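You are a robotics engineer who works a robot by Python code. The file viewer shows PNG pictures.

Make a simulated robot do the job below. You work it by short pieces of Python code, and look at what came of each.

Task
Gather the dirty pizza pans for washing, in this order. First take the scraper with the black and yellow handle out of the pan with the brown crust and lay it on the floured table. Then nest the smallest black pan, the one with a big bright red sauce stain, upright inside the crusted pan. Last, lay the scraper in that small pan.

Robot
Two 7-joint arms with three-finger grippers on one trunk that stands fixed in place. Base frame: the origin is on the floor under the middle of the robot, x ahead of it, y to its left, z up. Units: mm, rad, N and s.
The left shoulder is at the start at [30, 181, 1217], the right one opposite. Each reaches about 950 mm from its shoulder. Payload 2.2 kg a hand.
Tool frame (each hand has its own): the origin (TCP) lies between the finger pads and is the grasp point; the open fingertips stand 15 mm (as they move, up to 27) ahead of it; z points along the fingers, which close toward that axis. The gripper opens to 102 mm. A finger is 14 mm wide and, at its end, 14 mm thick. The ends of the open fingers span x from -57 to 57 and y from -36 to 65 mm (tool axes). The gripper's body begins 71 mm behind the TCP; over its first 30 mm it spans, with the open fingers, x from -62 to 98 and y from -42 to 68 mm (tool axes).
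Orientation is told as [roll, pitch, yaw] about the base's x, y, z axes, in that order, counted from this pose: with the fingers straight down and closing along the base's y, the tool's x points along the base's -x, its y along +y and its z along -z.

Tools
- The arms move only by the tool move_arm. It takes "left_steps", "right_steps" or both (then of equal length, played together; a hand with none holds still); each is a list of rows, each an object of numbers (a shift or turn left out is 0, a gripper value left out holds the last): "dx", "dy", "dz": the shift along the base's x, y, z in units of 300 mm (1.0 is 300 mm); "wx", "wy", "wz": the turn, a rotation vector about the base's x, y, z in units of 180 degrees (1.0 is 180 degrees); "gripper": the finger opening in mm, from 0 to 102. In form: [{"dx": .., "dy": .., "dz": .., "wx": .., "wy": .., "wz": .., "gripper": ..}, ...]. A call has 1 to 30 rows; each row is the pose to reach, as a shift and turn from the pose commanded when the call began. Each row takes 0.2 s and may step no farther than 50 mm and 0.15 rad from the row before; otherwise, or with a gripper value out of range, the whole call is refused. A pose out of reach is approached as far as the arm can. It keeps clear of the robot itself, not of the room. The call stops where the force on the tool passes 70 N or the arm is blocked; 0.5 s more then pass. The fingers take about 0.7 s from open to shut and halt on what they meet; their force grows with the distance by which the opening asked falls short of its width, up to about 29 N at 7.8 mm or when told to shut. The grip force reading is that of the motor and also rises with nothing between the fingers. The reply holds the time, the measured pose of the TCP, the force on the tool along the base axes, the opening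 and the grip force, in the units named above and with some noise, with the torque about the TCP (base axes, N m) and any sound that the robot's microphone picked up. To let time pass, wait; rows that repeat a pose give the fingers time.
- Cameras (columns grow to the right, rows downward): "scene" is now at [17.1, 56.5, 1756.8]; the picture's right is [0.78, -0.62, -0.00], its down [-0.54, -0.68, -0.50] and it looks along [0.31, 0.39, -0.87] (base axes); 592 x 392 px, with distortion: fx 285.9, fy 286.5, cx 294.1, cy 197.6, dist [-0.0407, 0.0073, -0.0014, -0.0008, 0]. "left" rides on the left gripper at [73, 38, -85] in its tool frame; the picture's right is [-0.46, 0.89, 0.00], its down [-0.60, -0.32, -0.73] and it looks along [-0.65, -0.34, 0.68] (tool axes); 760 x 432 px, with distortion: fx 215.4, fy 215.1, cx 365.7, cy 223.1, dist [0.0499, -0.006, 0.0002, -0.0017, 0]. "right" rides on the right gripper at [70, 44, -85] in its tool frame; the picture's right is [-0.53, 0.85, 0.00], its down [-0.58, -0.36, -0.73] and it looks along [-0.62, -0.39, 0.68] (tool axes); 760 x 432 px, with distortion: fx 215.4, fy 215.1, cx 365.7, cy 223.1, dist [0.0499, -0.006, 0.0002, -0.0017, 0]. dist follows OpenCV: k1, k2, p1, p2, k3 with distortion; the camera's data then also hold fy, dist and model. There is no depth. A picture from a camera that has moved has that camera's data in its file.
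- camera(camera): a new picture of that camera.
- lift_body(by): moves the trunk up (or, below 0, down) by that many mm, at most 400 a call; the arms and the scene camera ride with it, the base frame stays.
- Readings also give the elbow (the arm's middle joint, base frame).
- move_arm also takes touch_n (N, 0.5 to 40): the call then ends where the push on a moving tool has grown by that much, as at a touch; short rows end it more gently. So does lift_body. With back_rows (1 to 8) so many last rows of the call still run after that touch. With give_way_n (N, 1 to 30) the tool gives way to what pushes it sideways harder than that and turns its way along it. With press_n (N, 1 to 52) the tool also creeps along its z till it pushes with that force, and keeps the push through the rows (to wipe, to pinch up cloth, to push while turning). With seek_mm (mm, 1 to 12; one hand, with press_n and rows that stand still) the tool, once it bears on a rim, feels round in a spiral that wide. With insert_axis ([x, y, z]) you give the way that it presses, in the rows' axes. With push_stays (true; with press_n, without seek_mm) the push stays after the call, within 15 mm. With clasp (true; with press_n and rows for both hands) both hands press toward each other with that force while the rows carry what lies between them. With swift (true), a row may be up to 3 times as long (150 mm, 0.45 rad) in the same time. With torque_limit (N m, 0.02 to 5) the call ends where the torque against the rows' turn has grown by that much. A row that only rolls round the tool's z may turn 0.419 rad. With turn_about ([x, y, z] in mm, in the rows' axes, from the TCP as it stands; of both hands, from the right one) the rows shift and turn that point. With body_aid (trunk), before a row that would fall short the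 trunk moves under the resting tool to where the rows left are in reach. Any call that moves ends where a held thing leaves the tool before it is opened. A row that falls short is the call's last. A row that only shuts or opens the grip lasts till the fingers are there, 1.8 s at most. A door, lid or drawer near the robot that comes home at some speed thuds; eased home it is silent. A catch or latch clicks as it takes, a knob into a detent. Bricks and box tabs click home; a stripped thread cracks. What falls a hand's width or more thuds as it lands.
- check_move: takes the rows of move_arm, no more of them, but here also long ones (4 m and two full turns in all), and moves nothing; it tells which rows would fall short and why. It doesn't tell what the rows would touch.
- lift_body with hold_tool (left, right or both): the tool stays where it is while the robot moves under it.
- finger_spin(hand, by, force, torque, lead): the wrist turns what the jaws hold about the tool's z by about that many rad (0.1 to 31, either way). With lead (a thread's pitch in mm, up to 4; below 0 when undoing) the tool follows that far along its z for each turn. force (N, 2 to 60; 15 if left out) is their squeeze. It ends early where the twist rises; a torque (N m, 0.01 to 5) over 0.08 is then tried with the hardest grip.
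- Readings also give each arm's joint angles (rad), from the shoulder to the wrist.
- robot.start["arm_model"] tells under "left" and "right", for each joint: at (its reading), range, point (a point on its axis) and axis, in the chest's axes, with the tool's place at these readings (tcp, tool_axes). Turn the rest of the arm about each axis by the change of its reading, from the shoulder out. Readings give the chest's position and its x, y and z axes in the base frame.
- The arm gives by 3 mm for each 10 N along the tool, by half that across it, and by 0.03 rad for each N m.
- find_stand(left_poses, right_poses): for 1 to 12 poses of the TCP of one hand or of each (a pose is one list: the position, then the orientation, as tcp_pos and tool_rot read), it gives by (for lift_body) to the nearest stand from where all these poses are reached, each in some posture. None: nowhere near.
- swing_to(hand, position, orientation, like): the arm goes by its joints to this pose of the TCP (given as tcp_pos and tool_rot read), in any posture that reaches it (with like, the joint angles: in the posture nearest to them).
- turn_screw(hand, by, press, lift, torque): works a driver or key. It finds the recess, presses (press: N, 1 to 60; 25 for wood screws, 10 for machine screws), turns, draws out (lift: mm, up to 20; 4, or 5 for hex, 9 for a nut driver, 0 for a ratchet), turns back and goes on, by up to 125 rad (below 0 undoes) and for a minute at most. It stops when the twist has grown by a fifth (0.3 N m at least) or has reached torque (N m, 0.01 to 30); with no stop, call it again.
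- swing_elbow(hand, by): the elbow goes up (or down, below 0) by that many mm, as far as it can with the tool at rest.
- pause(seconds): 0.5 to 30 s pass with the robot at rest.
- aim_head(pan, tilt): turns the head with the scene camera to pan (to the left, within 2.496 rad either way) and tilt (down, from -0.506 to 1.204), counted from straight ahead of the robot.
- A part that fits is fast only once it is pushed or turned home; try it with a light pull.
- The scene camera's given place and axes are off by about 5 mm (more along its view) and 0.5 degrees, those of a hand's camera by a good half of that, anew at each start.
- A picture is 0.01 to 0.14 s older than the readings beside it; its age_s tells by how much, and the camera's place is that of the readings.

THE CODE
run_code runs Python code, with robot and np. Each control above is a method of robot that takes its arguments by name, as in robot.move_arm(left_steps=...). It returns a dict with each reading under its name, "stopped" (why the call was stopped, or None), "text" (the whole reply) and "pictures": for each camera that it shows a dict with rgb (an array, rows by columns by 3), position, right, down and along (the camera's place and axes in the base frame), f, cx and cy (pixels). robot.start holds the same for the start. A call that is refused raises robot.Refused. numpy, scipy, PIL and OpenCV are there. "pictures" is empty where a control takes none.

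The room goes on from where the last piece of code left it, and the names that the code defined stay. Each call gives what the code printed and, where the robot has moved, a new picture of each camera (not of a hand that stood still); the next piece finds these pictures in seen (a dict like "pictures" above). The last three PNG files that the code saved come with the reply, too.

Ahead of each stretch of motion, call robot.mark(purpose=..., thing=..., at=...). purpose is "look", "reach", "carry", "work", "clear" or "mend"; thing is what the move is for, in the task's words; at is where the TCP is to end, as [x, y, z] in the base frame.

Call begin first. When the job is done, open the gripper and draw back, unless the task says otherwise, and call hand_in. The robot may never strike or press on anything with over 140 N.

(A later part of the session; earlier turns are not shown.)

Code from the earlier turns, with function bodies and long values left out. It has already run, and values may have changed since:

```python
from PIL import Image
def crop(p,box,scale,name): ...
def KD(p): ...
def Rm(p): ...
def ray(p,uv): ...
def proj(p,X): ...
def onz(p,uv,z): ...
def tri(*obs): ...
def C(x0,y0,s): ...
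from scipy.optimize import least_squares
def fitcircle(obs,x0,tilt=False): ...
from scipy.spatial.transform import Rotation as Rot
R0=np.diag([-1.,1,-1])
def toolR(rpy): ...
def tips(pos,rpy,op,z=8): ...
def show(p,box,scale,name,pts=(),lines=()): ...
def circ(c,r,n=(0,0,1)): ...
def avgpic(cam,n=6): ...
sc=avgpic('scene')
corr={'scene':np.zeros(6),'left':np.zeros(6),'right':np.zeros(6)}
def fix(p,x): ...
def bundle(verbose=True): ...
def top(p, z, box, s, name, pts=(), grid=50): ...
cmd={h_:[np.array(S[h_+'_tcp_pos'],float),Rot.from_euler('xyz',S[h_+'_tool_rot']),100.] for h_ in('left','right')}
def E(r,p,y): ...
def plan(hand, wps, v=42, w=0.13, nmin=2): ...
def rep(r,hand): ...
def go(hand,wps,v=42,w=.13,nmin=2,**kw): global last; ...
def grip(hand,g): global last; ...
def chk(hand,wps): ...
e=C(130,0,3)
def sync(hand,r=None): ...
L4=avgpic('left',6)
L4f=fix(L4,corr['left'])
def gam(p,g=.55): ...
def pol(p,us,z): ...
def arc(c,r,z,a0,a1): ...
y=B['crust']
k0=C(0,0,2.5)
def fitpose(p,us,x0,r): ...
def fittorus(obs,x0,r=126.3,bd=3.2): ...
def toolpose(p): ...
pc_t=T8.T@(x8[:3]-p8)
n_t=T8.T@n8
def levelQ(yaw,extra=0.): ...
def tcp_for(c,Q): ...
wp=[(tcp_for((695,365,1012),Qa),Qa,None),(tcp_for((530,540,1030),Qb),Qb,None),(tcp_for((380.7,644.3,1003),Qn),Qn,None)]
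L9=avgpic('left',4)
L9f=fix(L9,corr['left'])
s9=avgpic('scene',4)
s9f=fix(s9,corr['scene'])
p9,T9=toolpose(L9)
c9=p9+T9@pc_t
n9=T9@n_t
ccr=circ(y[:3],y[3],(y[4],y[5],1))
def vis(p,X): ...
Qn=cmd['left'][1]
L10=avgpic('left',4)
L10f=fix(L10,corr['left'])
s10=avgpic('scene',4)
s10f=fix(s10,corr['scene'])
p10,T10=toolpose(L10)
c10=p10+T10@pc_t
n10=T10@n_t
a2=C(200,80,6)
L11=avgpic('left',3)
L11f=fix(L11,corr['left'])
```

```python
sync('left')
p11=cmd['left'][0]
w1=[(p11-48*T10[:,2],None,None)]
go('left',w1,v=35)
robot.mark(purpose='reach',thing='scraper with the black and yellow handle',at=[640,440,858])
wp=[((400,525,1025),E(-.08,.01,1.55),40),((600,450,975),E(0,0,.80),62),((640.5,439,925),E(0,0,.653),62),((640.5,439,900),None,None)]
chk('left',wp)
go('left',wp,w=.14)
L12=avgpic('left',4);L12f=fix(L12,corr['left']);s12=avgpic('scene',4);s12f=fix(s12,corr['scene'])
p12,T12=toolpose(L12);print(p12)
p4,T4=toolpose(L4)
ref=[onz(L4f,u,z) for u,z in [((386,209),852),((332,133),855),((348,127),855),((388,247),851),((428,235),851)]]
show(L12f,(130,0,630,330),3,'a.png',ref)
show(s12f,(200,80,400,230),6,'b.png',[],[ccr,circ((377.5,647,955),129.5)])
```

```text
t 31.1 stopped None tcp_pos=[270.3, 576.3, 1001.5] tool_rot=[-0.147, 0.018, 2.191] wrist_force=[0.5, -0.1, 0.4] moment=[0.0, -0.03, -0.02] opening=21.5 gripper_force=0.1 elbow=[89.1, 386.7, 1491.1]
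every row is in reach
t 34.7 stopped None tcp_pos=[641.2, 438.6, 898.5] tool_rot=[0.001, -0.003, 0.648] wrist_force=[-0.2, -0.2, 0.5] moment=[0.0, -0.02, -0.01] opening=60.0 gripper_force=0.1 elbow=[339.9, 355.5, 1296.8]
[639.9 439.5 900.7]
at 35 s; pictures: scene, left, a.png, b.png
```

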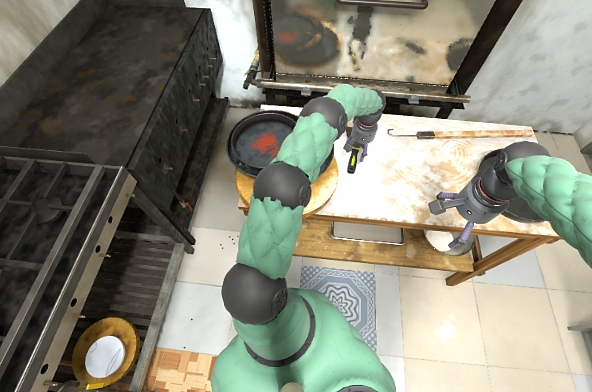

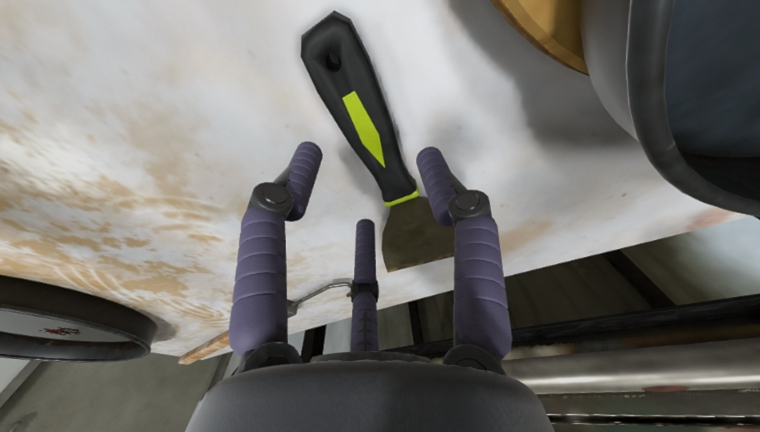

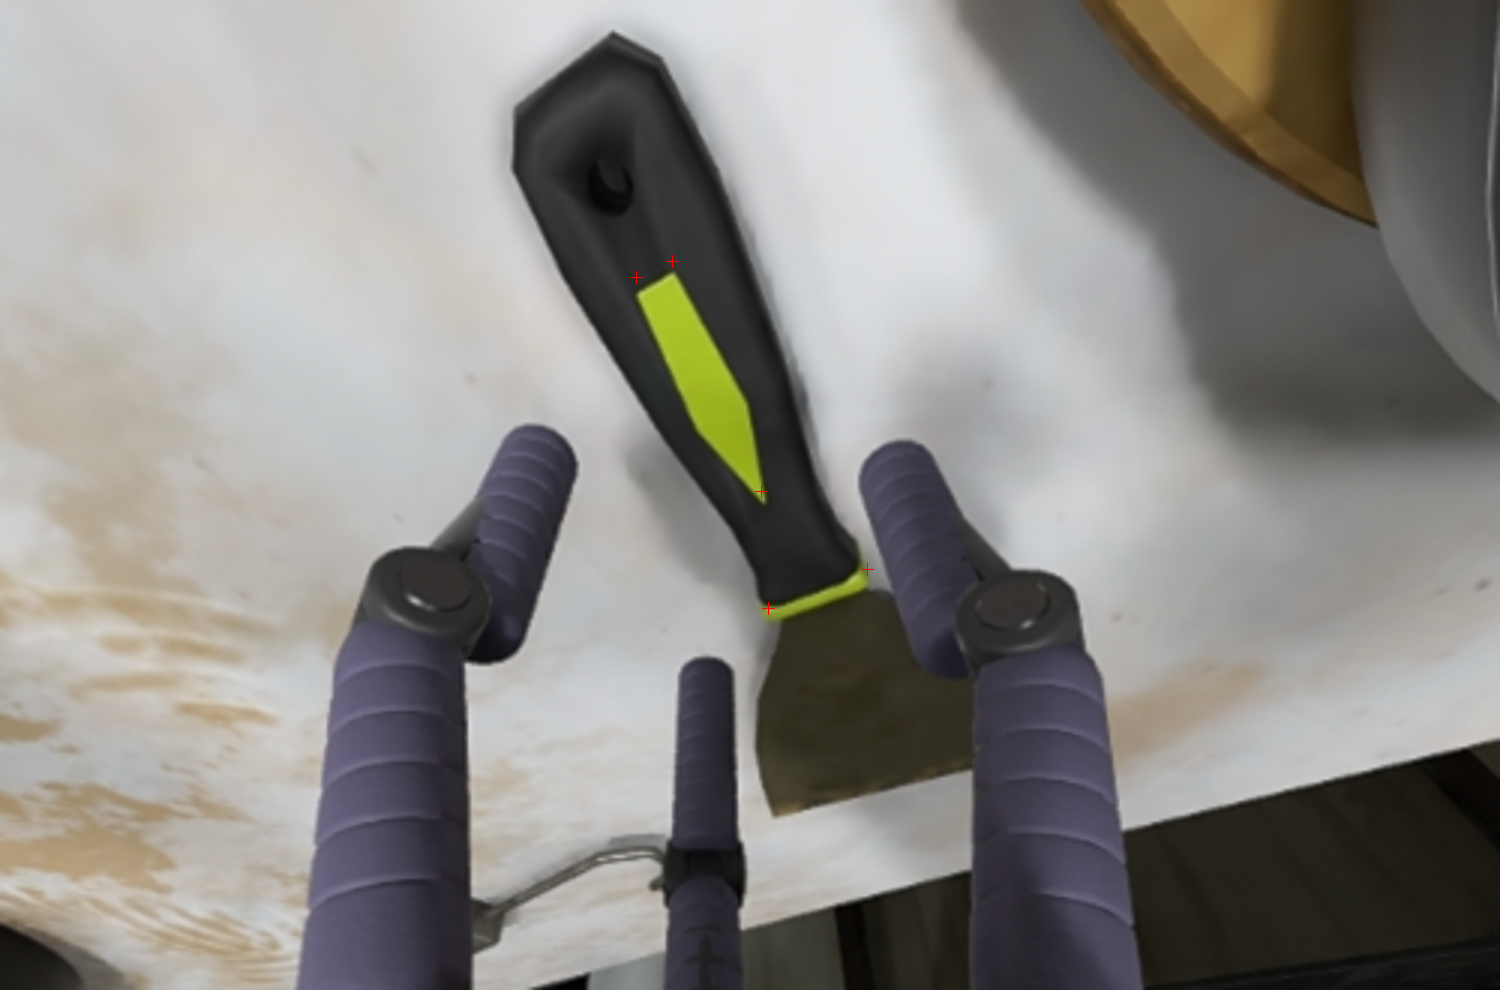

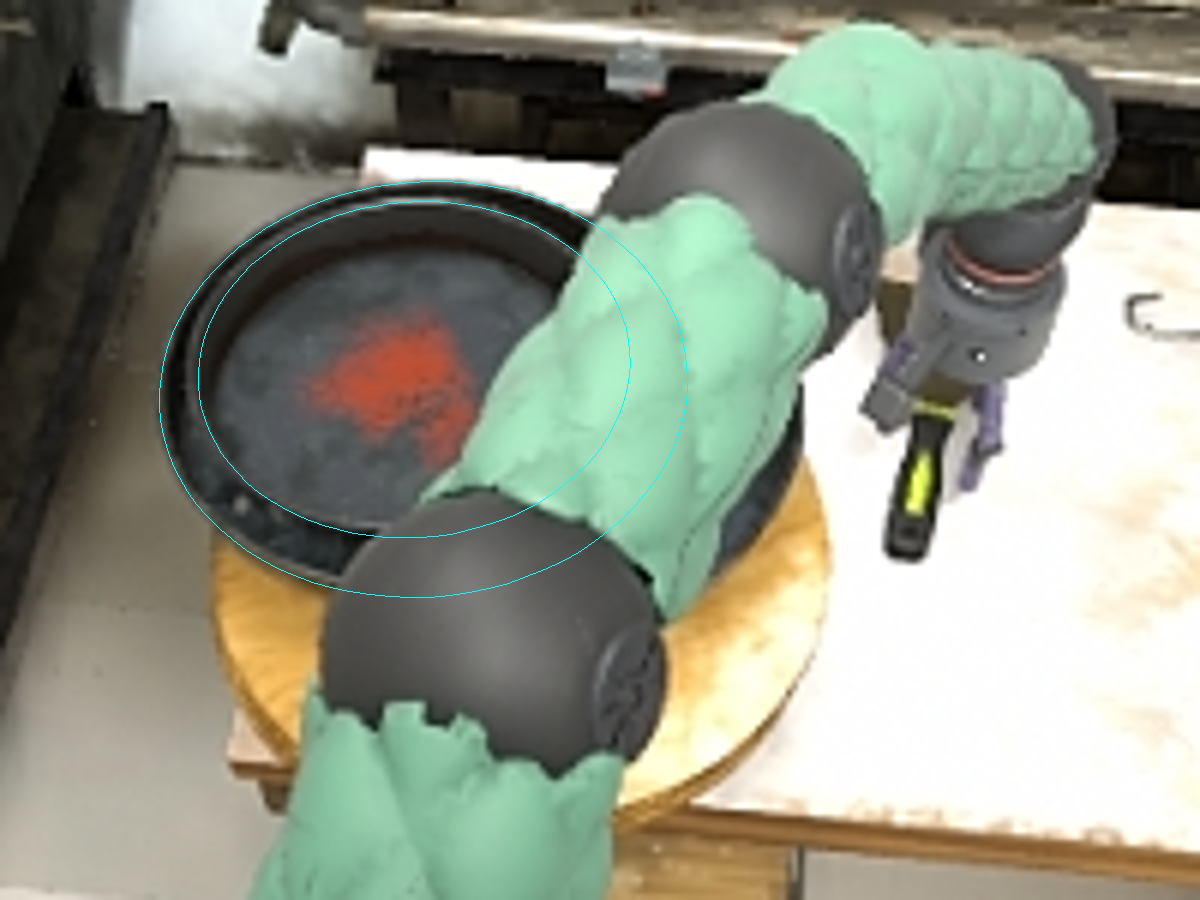

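```python
cmd['left'][0]=p12;cmd['left'][1]=Rot.from_matrix(T12@R0)
go('left',[((640.7,439.1,858.8),E(0,0,.653),None)],v=20)
if not last['stopped'] and np.linalg.norm(last['left_wrist_force'])<8:
    grip('left',0)
L13=avgpic('left',4);L13f=fix(L13,corr['left']);p13,T13=toolpose(L13)
show(L13f,(130,0,630,330),3,'a.png')
l11=[(L11f,k0(*u)) for u in [(20,18),(150,36),(300,80),(450,141),(600,221),(740,316),(850,415),(930,505),(980,590),(998,660),(975,725),(830,783),(620,764),(450,724),(300,670),(150,597),(10,510)]]
x11,f=fittorus(l11,[377,647,955,.001,.001]);print(np.round(x11,3).tolist(),f)
so=[(s12f,a2(*u)) for u in [(190,370),(210,300),(270,235),(340,203),(410,193),(490,205),(560,245),(205,440),(260,500),(350,530)]]
X=np.array([onz(p,u,956) for p,u in so]);s_=least_squares(lambda x:np.linalg.norm(X[:,:2]-x[:2],axis=1)-x[2],[377,647,129]);print(s_.x,s_.fun)
print('bladeA',onz(L12f,e(775,817),831.5))
for nme,X in [('A',onz(L12f,e(775,817),831.5)),('As',onz(s10f,a2(1040,311),831.5)),('Bs',onz(s10f,a2(877,277),831.5)),('end',onz(s10f,a2(907,559),845)),('endL',onz(L12f,e(563,68),850))]:
    print(nme,T13.T@(X-p13))
```

```text
t 36.1 stopped None tcp_pos=[641.2, 438.4, 857.3] tool_rot=[0.001, -0.003, 0.648] wrist_force=[-0.3, -0.1, 0.8] moment=[0.01, 0.0, -0.03] opening=60.0 gripper_force=0.1 elbow=[346.7, 357.7, 1266.3]
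t 37.4 stopped None tcp_pos=[640.7, 438.4, 857.3] tool_rot=[0.003, -0.001, 0.648] wrist_force=[0.5, 0.9, 1.4] moment=[0.06, -0.01, 0.02] opening=42.8 gripper_force=28.9 elbow=[346.7, 357.7, 1266.3]
[377.069, 647.614, 960.333, -0.007, -0.001] [-0.6  0.   0.4  0.6  0.6  0.3 -0.6 -0.8 -0.7  0.5  0.6 -0.4 -1.1  0.7
  1.   0.2 -0.9]
[375.  653.7 130.5] [-2.3 -1.9  0.7  1.7  1.7  0.5 -2.7 -0.1  2.   0.4]
bladeA [811.9 497.7 831.5]
A [-172.3  -56.3   24.9]
As [-164.1  -50.9   25. ]
Bs [-167.3   66.3   25.2]
end [77.6 10.6 12.1]
endL [74.2 13.4  7.1]
at 37 s; pictures: scene, left, a.png
```

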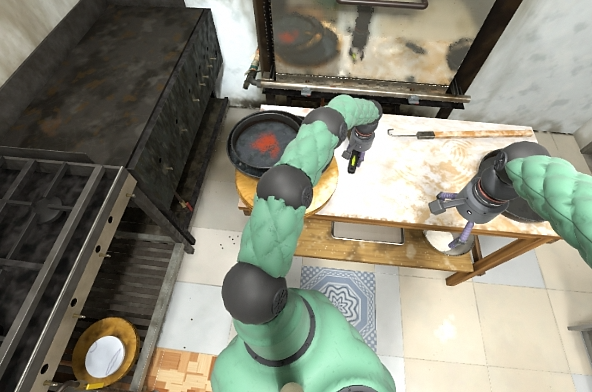

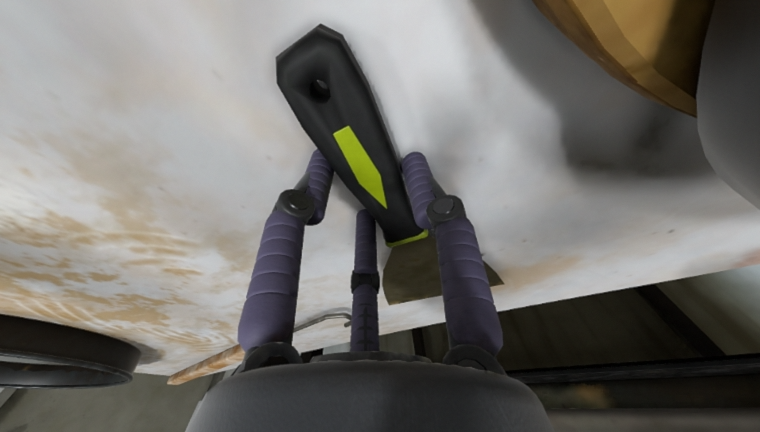

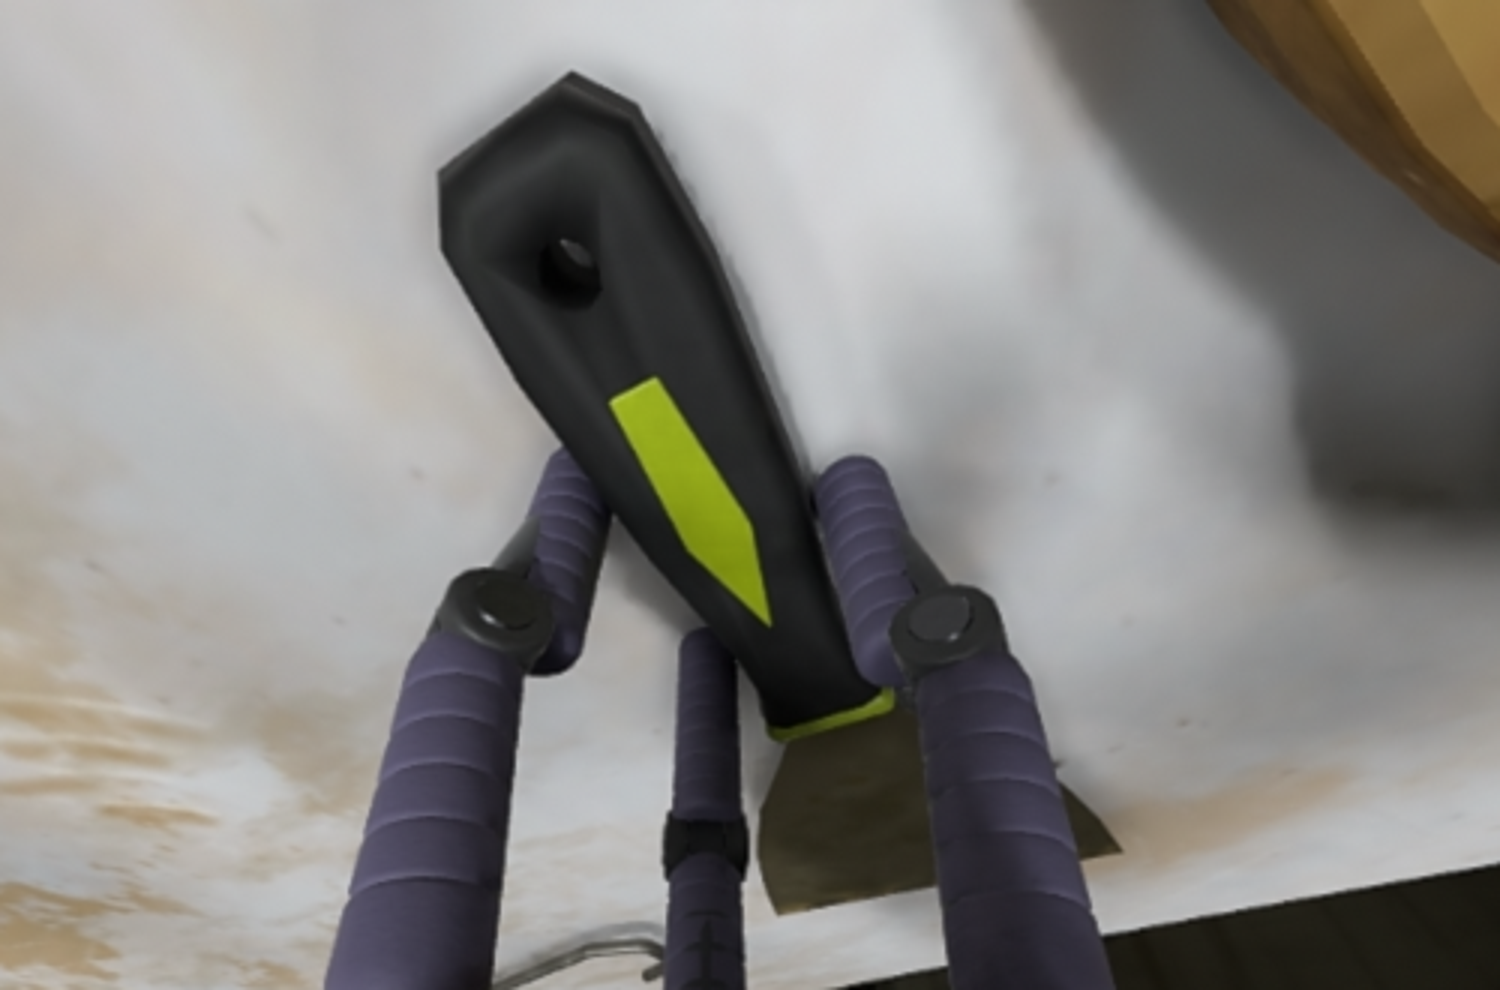

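```python
cmd['left'][0]=p13;cmd['left'][1]=Rot.from_matrix(T13@R0)
cp=np.array([376.7,648.5]);psi=.55
hx=-np.array([np.cos(psi),np.sin(psi)]);hy=np.array([-np.sin(psi),np.cos(psi)])
Pp=np.r_[cp+56.7*hx-7.5*hy,973.5];Qp=E(0,.195,psi);print(Pp)
wp=[((640,439,900),None,None),((608,457,988),E(0,.02,.64),None),((480,530,1035),E(0,.10,.6),None),(Pp+[6,-3,58],E(0,.18,psi),None),(Pp+[0,0,24],Qp,None)]
# clearance of the scraper's corners over the rims along the rows
rows,_=plan('left',wp);pts_t=np.array([[-156,-51,16],[-156,65,16],[-100,-35,16],[-100,50,16],[76,10,25],[0,28,27],[-25,-14,27]])
for r in rows:
    p=p13+300*np.array([r['dx'],r['dy'],r['dz']]);T=Rot.from_rotvec(np.pi*np.array([r['wx'],r['wy'],r['wz']])).as_matrix()@T13
    W=p+pts_t@T.T;print(p,'z',W[:,2].round(),'r',np.linalg.norm(W[:,:2]-cp,axis=1).round())
chk('left',wp+[(Pp,None,None)])
```

```text
[332.3 612.5 973.5]
[640.6 438.5 870.6] z [854. 854. 854. 855. 846. 844. 844.] r [447. 355. 406. 332. 317. 310. 358.]
[640.1 439.  898.1] z [882. 882. 882. 882. 873. 871. 871.] r [447. 354. 405. 331. 316. 309. 357.]
[633.  443.  938.4] z [921. 922. 922. 922. 914. 911. 911.] r [439. 347. 397. 324. 308. 301. 349.]
[617.2 451.8 975.4] z [957. 957. 958. 958. 952. 948. 948.] r [421. 330. 379. 306. 292. 283. 331.]
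[ 590.3  467.1 1002. ] z [981. 981. 983. 983. 979. 975. 974.] r [391. 302. 349. 277. 263. 253. 300.]
[ 557.5  485.8 1018.4] z [994. 994. 997. 997. 997. 991. 990.] r [355. 269. 311. 241. 229. 216. 263.]
[ 522.9  505.6 1029.4] z [1002. 1002. 1006. 1006. 1010. 1002. 1001.] r [317. 235. 272. 203. 195. 177. 223.]
[ 487.4  525.8 1034.8] z [1004. 1004. 1009. 1009. 1017. 1008. 1006.] r [277. 201. 232. 165. 164. 137. 183.]
[ 451.5  546.1 1034.9] z [1001. 1001. 1008. 1008. 1019. 1008. 1005.] r [238. 170. 192. 128. 138.  99. 143.]
[ 415.6  566.4 1034.6] z [ 998.  998. 1006. 1006. 1020. 1008. 1005.] r [199. 143. 151.  94. 121.  64. 104.]
[ 379.7  586.7 1033.9] z [ 995.  995. 1003. 1003. 1021. 1007. 1004.] r [160. 122. 111.  66. 118.  43.  69.]
[ 343.6  606.7 1032.2] z [ 990.  990.  999.  999. 1021. 1006. 1001.] r [122. 111.  70.  56. 130.  56.  44.]
[ 333.3  612.  1011.2] z [ 966.  966.  977.  977. 1001.  985.  980.] r [111. 110.  58.  57. 135.  64.  43.]
[332.3 612.5 997.5] z [952. 952. 962. 962. 988. 971. 966.] r [110. 110.  57.  57. 136.  65.  43.]
every row is in reach
at 37 s; pictures: scene
```

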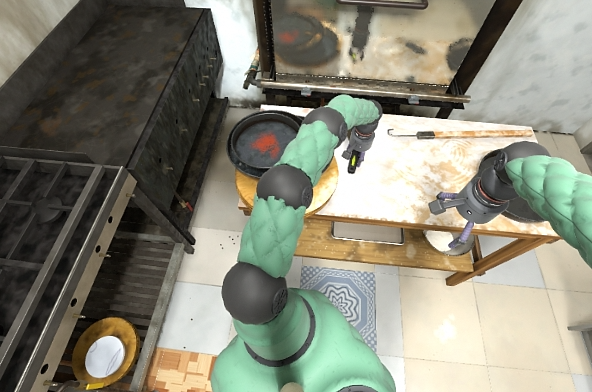

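```python
wp=[((640,439,900),None,None),((608,457,988),E(0,.02,.64),None),((480,530,1035),E(0,.10,.6),None),(Pp+[25,-14,56],E(0,.18,psi),None),(Pp+[0,0,36],Qp,None)]
robot.mark(purpose='carry',thing='scraper with the black and yellow handle',at=Pp.round().tolist())
go('left',wp)
L14=avgpic('left',4);L14f=fix(L14,corr['left']);p14,T14=toolpose(L14);s14=avgpic('scene',4);s14f=fix(s14,corr['scene'])
W=p14+pts_t@T14.T
csm=circ((*cp,959),129.5)
show(gam(L14f,.65),(130,0,630,380),2.7,'a.png',list(W[[0,1,4]]),vis(L14f,ccr)+vis(L14f,csm))
show(s14f,(200,80,400,230),6,'b.png',list(W[[0,1,4]]),[ccr,csm])
```

```text
t 40.8 stopped None tcp_pos=[333.9, 613.5, 1008.7] tool_rot=[0.001, 0.191, 0.553] wrist_force=[-0.4, 0.0, -2.3] moment=[-0.03, 0.0, 0.0] opening=42.8 gripper_force=28.4 elbow=[160.9, 436.0, 1437.4]
at 41 s; pictures: scene, left, a.png, b.png
```

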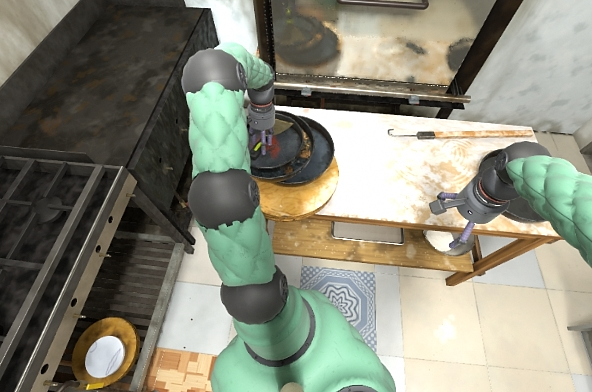

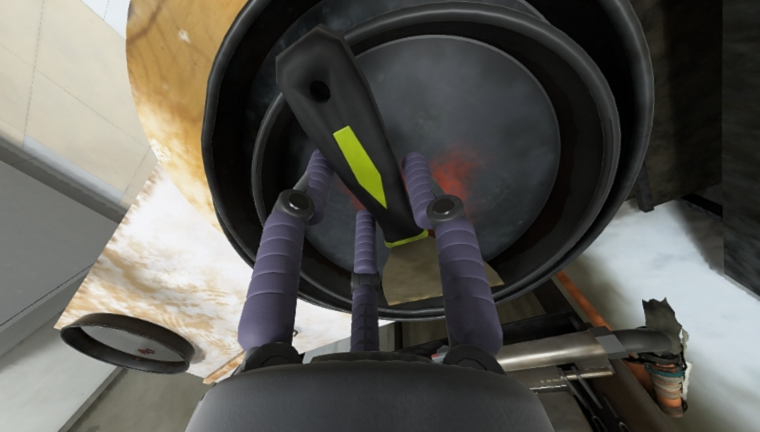

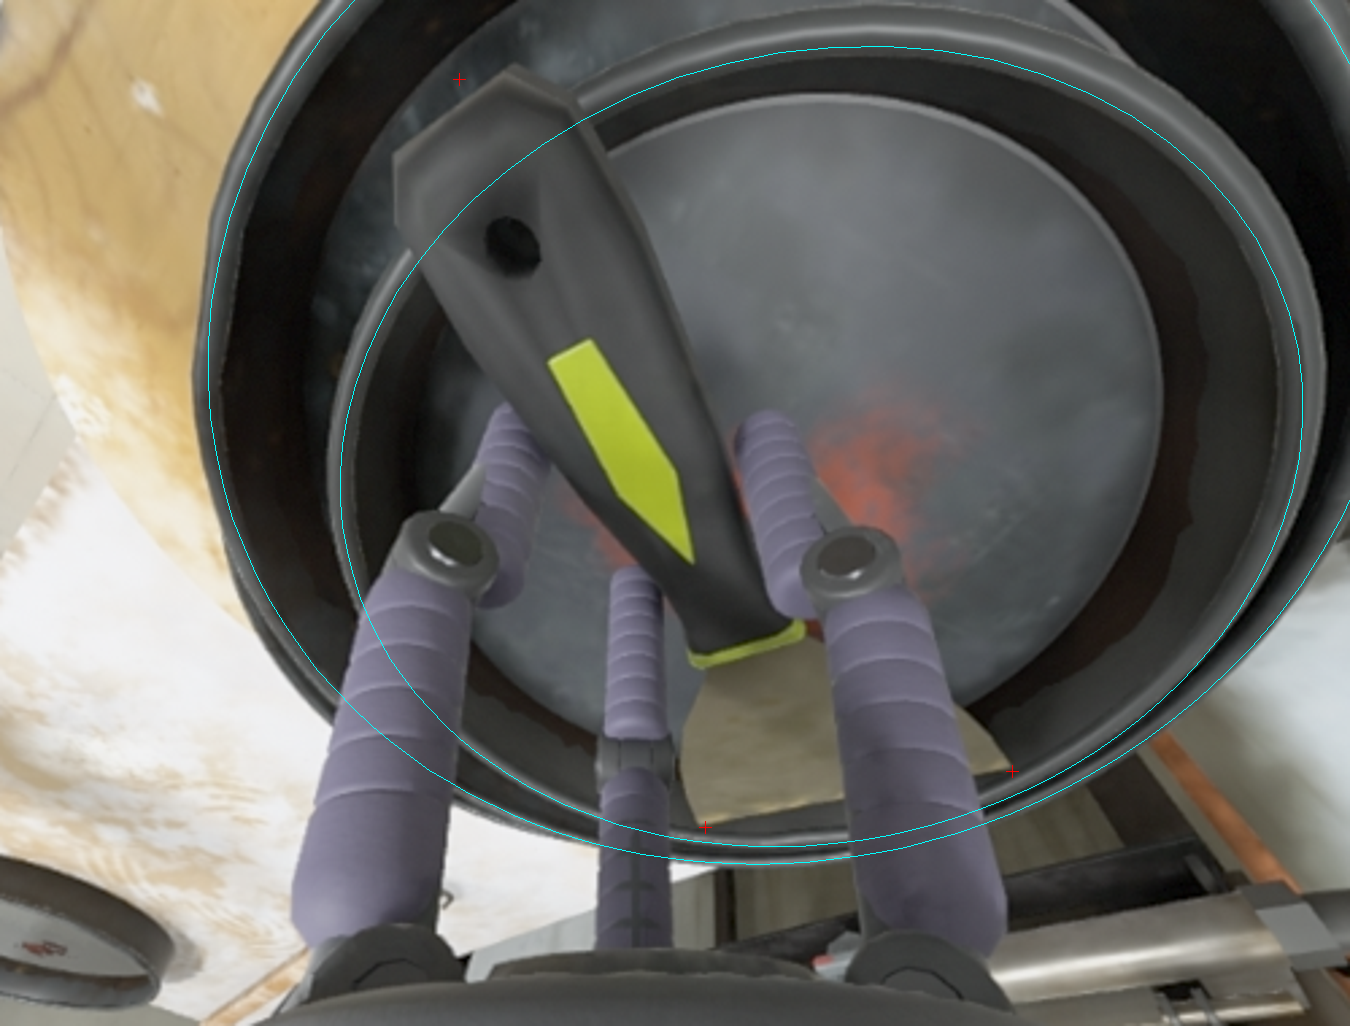

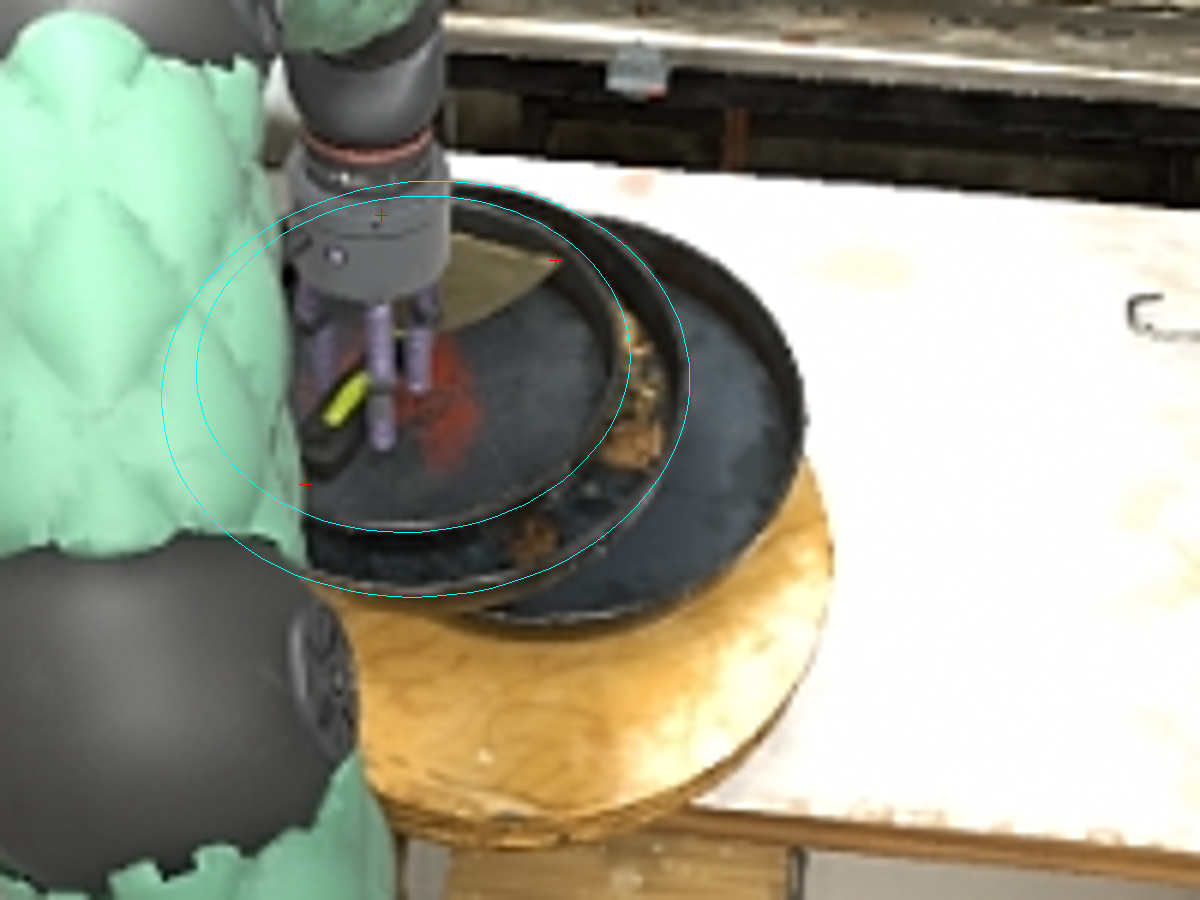

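```python
q=C(130,0,2.7)
l14=[(L14f,q(*u)) for u in [(580,83),(700,28),(860,3),(1000,15),(1140,72),(1260,180),(1322,330),(1318,470),(1265,600),(1170,710),(1040,790),(820,842),(700,843),(560,808),(470,757),(355,605),(329,480),(345,365),(405,255)]]
x14,f=fittorus(l14,[377,647,960,.001,.001]);print(np.round(x14,3).tolist(),f)
fl=[q(*u) for u in [(612,155),(700,113),(820,93),(950,113),(1080,195),(1150,310),(1162,420),(1125,550),(1050,650),(980,702),(590,722),(520,687),(475,640)]]
for z in(925,928,931,934):
    X=np.array([onz(L14f,u,z) for u in fl]);s_=least_squares(lambda x:np.linalg.norm(X[:,:2]-x[:2],axis=1)-x[2],[377,647,116]);print(z,s_.x,np.abs(s_.fun).max())
print(p14,np.round(Rot.from_matrix(T14@R0).as_euler('xyz'),3).tolist())
print('blade A',[ (T14.T@(X-p14),er) for X,er in [tri((L14f,q(699,824)),(s14f,a2(560,259)))]])
print('end',[ (T14.T@(X-p14),er) for X,er in [tri((L14f,q(395,155)),(s14f,a2(325,474)))]])
```

```text
[372.557, 648.676, 961.721, 0.007, 0.01] [ 0.5  0.8  0.4  0.3 -0.3 -0.6 -0.8 -0.4  0.4  1.2  0.6 -1.9 -0.4  0.7
  1.  -0.3 -0.3 -0.  -1.1]
925 [372.2 647.8 120.3] 3.2971484650403085
928 [370.3 647.2 118.3] 3.2422397390914455
931 [368.5 646.7 116.3] 3.1873309534665424
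934 [366.7 646.1 114.3] 3.1324221648132777
[ 331.6  614.1 1009.9] [-0.004, 0.194, 0.553]
blade A [(array([-158.4,  -53.7,   17.5]), [1.3, 1.3])]
end [(array([73.7, -0.6, 15.9]), [0.4, 0.4])]
at 41 s; pictures: none, as the robot has not moved
```

```python
cmd['left'][0]=(p14+np.array(last['left_tcp_pos']))/2;cmd['left'][1]=Rot.from_matrix(T14@R0)
cp=np.array([373.3,648.3]);Pp=np.r_[cp+57.5*hx-7.5*hy,975.5];print(Pp)
go('left',[(Pp+[0,0,18],E(0,.2,.553),None),(Pp+[0,0,-7],None,None)],v=7,touch_n=2.5)
L15=avgpic('left',4);L15f=fix(L15,corr['left']);p15,T15=toolpose(L15);s15=avgpic('scene',4);s15f=fix(s15,corr['scene'])
print(p15,(p15+pts_t@T15.T)[[0,1,4]])
show(gam(L15f,.65),(130,0,630,380),2.7,'a.png')
show(s15f,(200,80,400,230),6,'b.png',[],[ccr])
```

```text
[328.2 611.9 975.5]
t 43.1 stopped stopped in row 8 (left hand): the force on the tool changed by as much as was asked; the commanded pose now lies on the row's line, as far along as the tool got tcp_pos=[327.8, 610.2, 977.5] tool_rot=[0.004, 0.197, 0.555] wrist_force=[0.7, 0.8, 0.8] moment=[-0.04, -0.03, 0.01] opening=42.8 gripper_force=29.0 elbow=[166.1, 444.3, 1425.2]
[326.5 612.4 977.6] [[480.6 648.1 930.9]
 [419.5 746.7 931.4]
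 [253.7 579.1 968.1]]
at 43 s; pictures: scene, left, a.png, b.png
```

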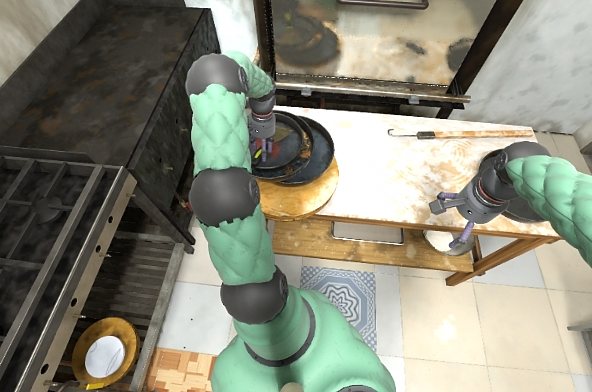

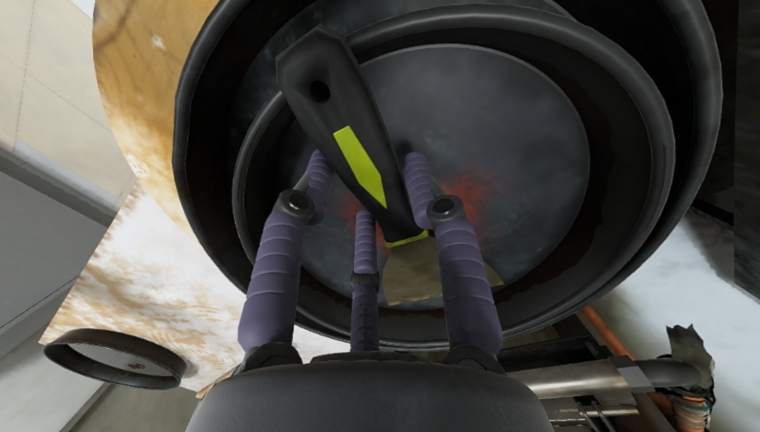

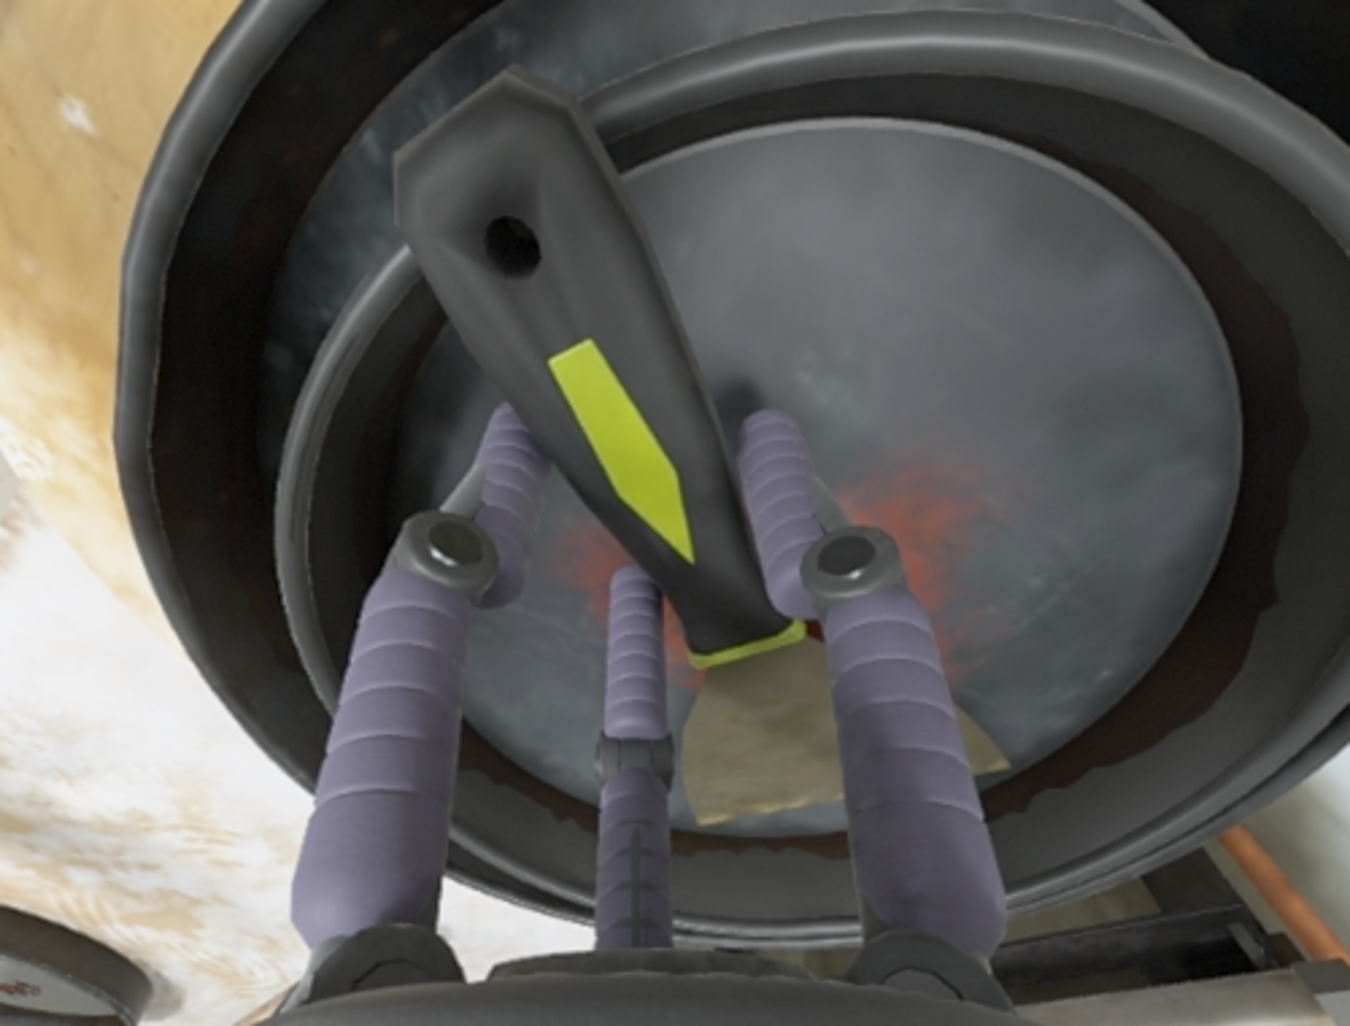

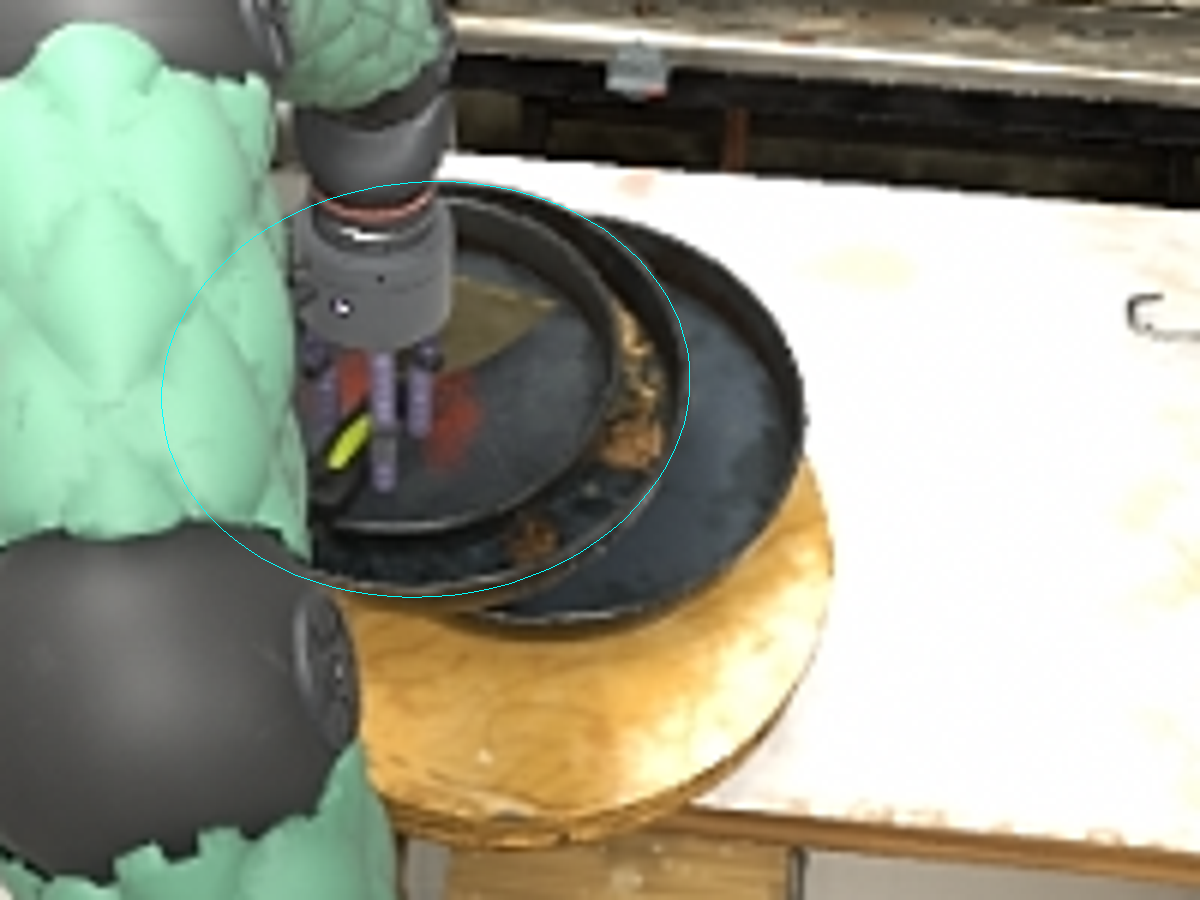

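```python
robot.mark(purpose='clear',thing='scraper with the black and yellow handle',at=[345,575,1170])
grip('left',62)
sync('left')
go('left',[(cmd['left'][0]-50*T15[:,2],None,62),((345,575,1170),E(0,0,.5),80)])
print(last['text'])
L16=avgpic('left',4);L16f=fix(L16,corr['left']);s16=avgpic('scene',6);s16f=fix(s16,corr['scene'])
show(gam(L16f,.65),(130,0,630,300),2.7,'a.png')
show(s16f,(200,80,400,230),6,'b.png',[],[ccr])
Image.fromarray(np.vstack([sc['rgb'][80:290,200:592],s16['rgb'][80:290,200:592]]).astype(np.uint8)).resize((1176,1260),Image.BICUBIC).save('c.png')
```

```text
t 43.9 stopped None tcp_pos=[329.4, 610.0, 977.2] tool_rot=[0.004, 0.197, 0.555] wrist_force=[0.3, -1.0, -0.2] moment=[0.03, -0.01, -0.01] opening=60.0 gripper_force=0.0 elbow=[166.1, 444.3, 1425.2]
t 45.8 stopped None tcp_pos=[343.7, 575.4, 1171.1] tool_rot=[0.006, 0.002, 0.499] wrist_force=[-0.4, 0.4, 0.6] moment=[0.02, -0.03, -0.01] opening=77.8 gripper_force=0.0 elbow=[94.7, 362.5, 1526.6]
time_s: 45.8
left_tcp_pos: [343.7, 575.4, 1171.1]
left_tool_rot: [0.006, 0.002, 0.499]
left_wrist_force: [-0.4, 0.4, 0.6]
left_moment: [0.02, -0.03, -0.01]
left_opening: 77.8
left_gripper_force: 0.0
left_joint angles: [0.771, 0.0, 0.293, 1.524, -0.288, 1.089, -0.169]
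left_elbow: [94.7, 362.5, 1526.6]
right_tcp_pos: [492.4, 30.4, 1137.7]
right_tool_rot: [-0.001, 0.001, 0.002]
right_wrist_force: [0.1, 0.3, 0.2]
right_moment: [-0.01, 0.0, -0.03]
right_opening: 99.7
right_gripper_force: 0.2
right_joint angles: [-0.496, 0.412, 0.424, 1.454, -0.354, 1.052, 0.703]
right_elbow: [240.0, -166.4, 1506.7]
left joints allow a turn about the tool's z of: [2.793, -3.142]
trunk travel left (down, up): [-301.0, 239.0]
chest position: [2.4, 2.8, 1215.2]
chest axes: [[1.0, 0.0, -0.0024], [0.0, 1.0, -0.0016], [0.0024, 0.0016, 1.0]]
head pan, tilt: [0.899, 1.047]
at 46 s; pictures: scene, left, a.png, b.png, c.png
```

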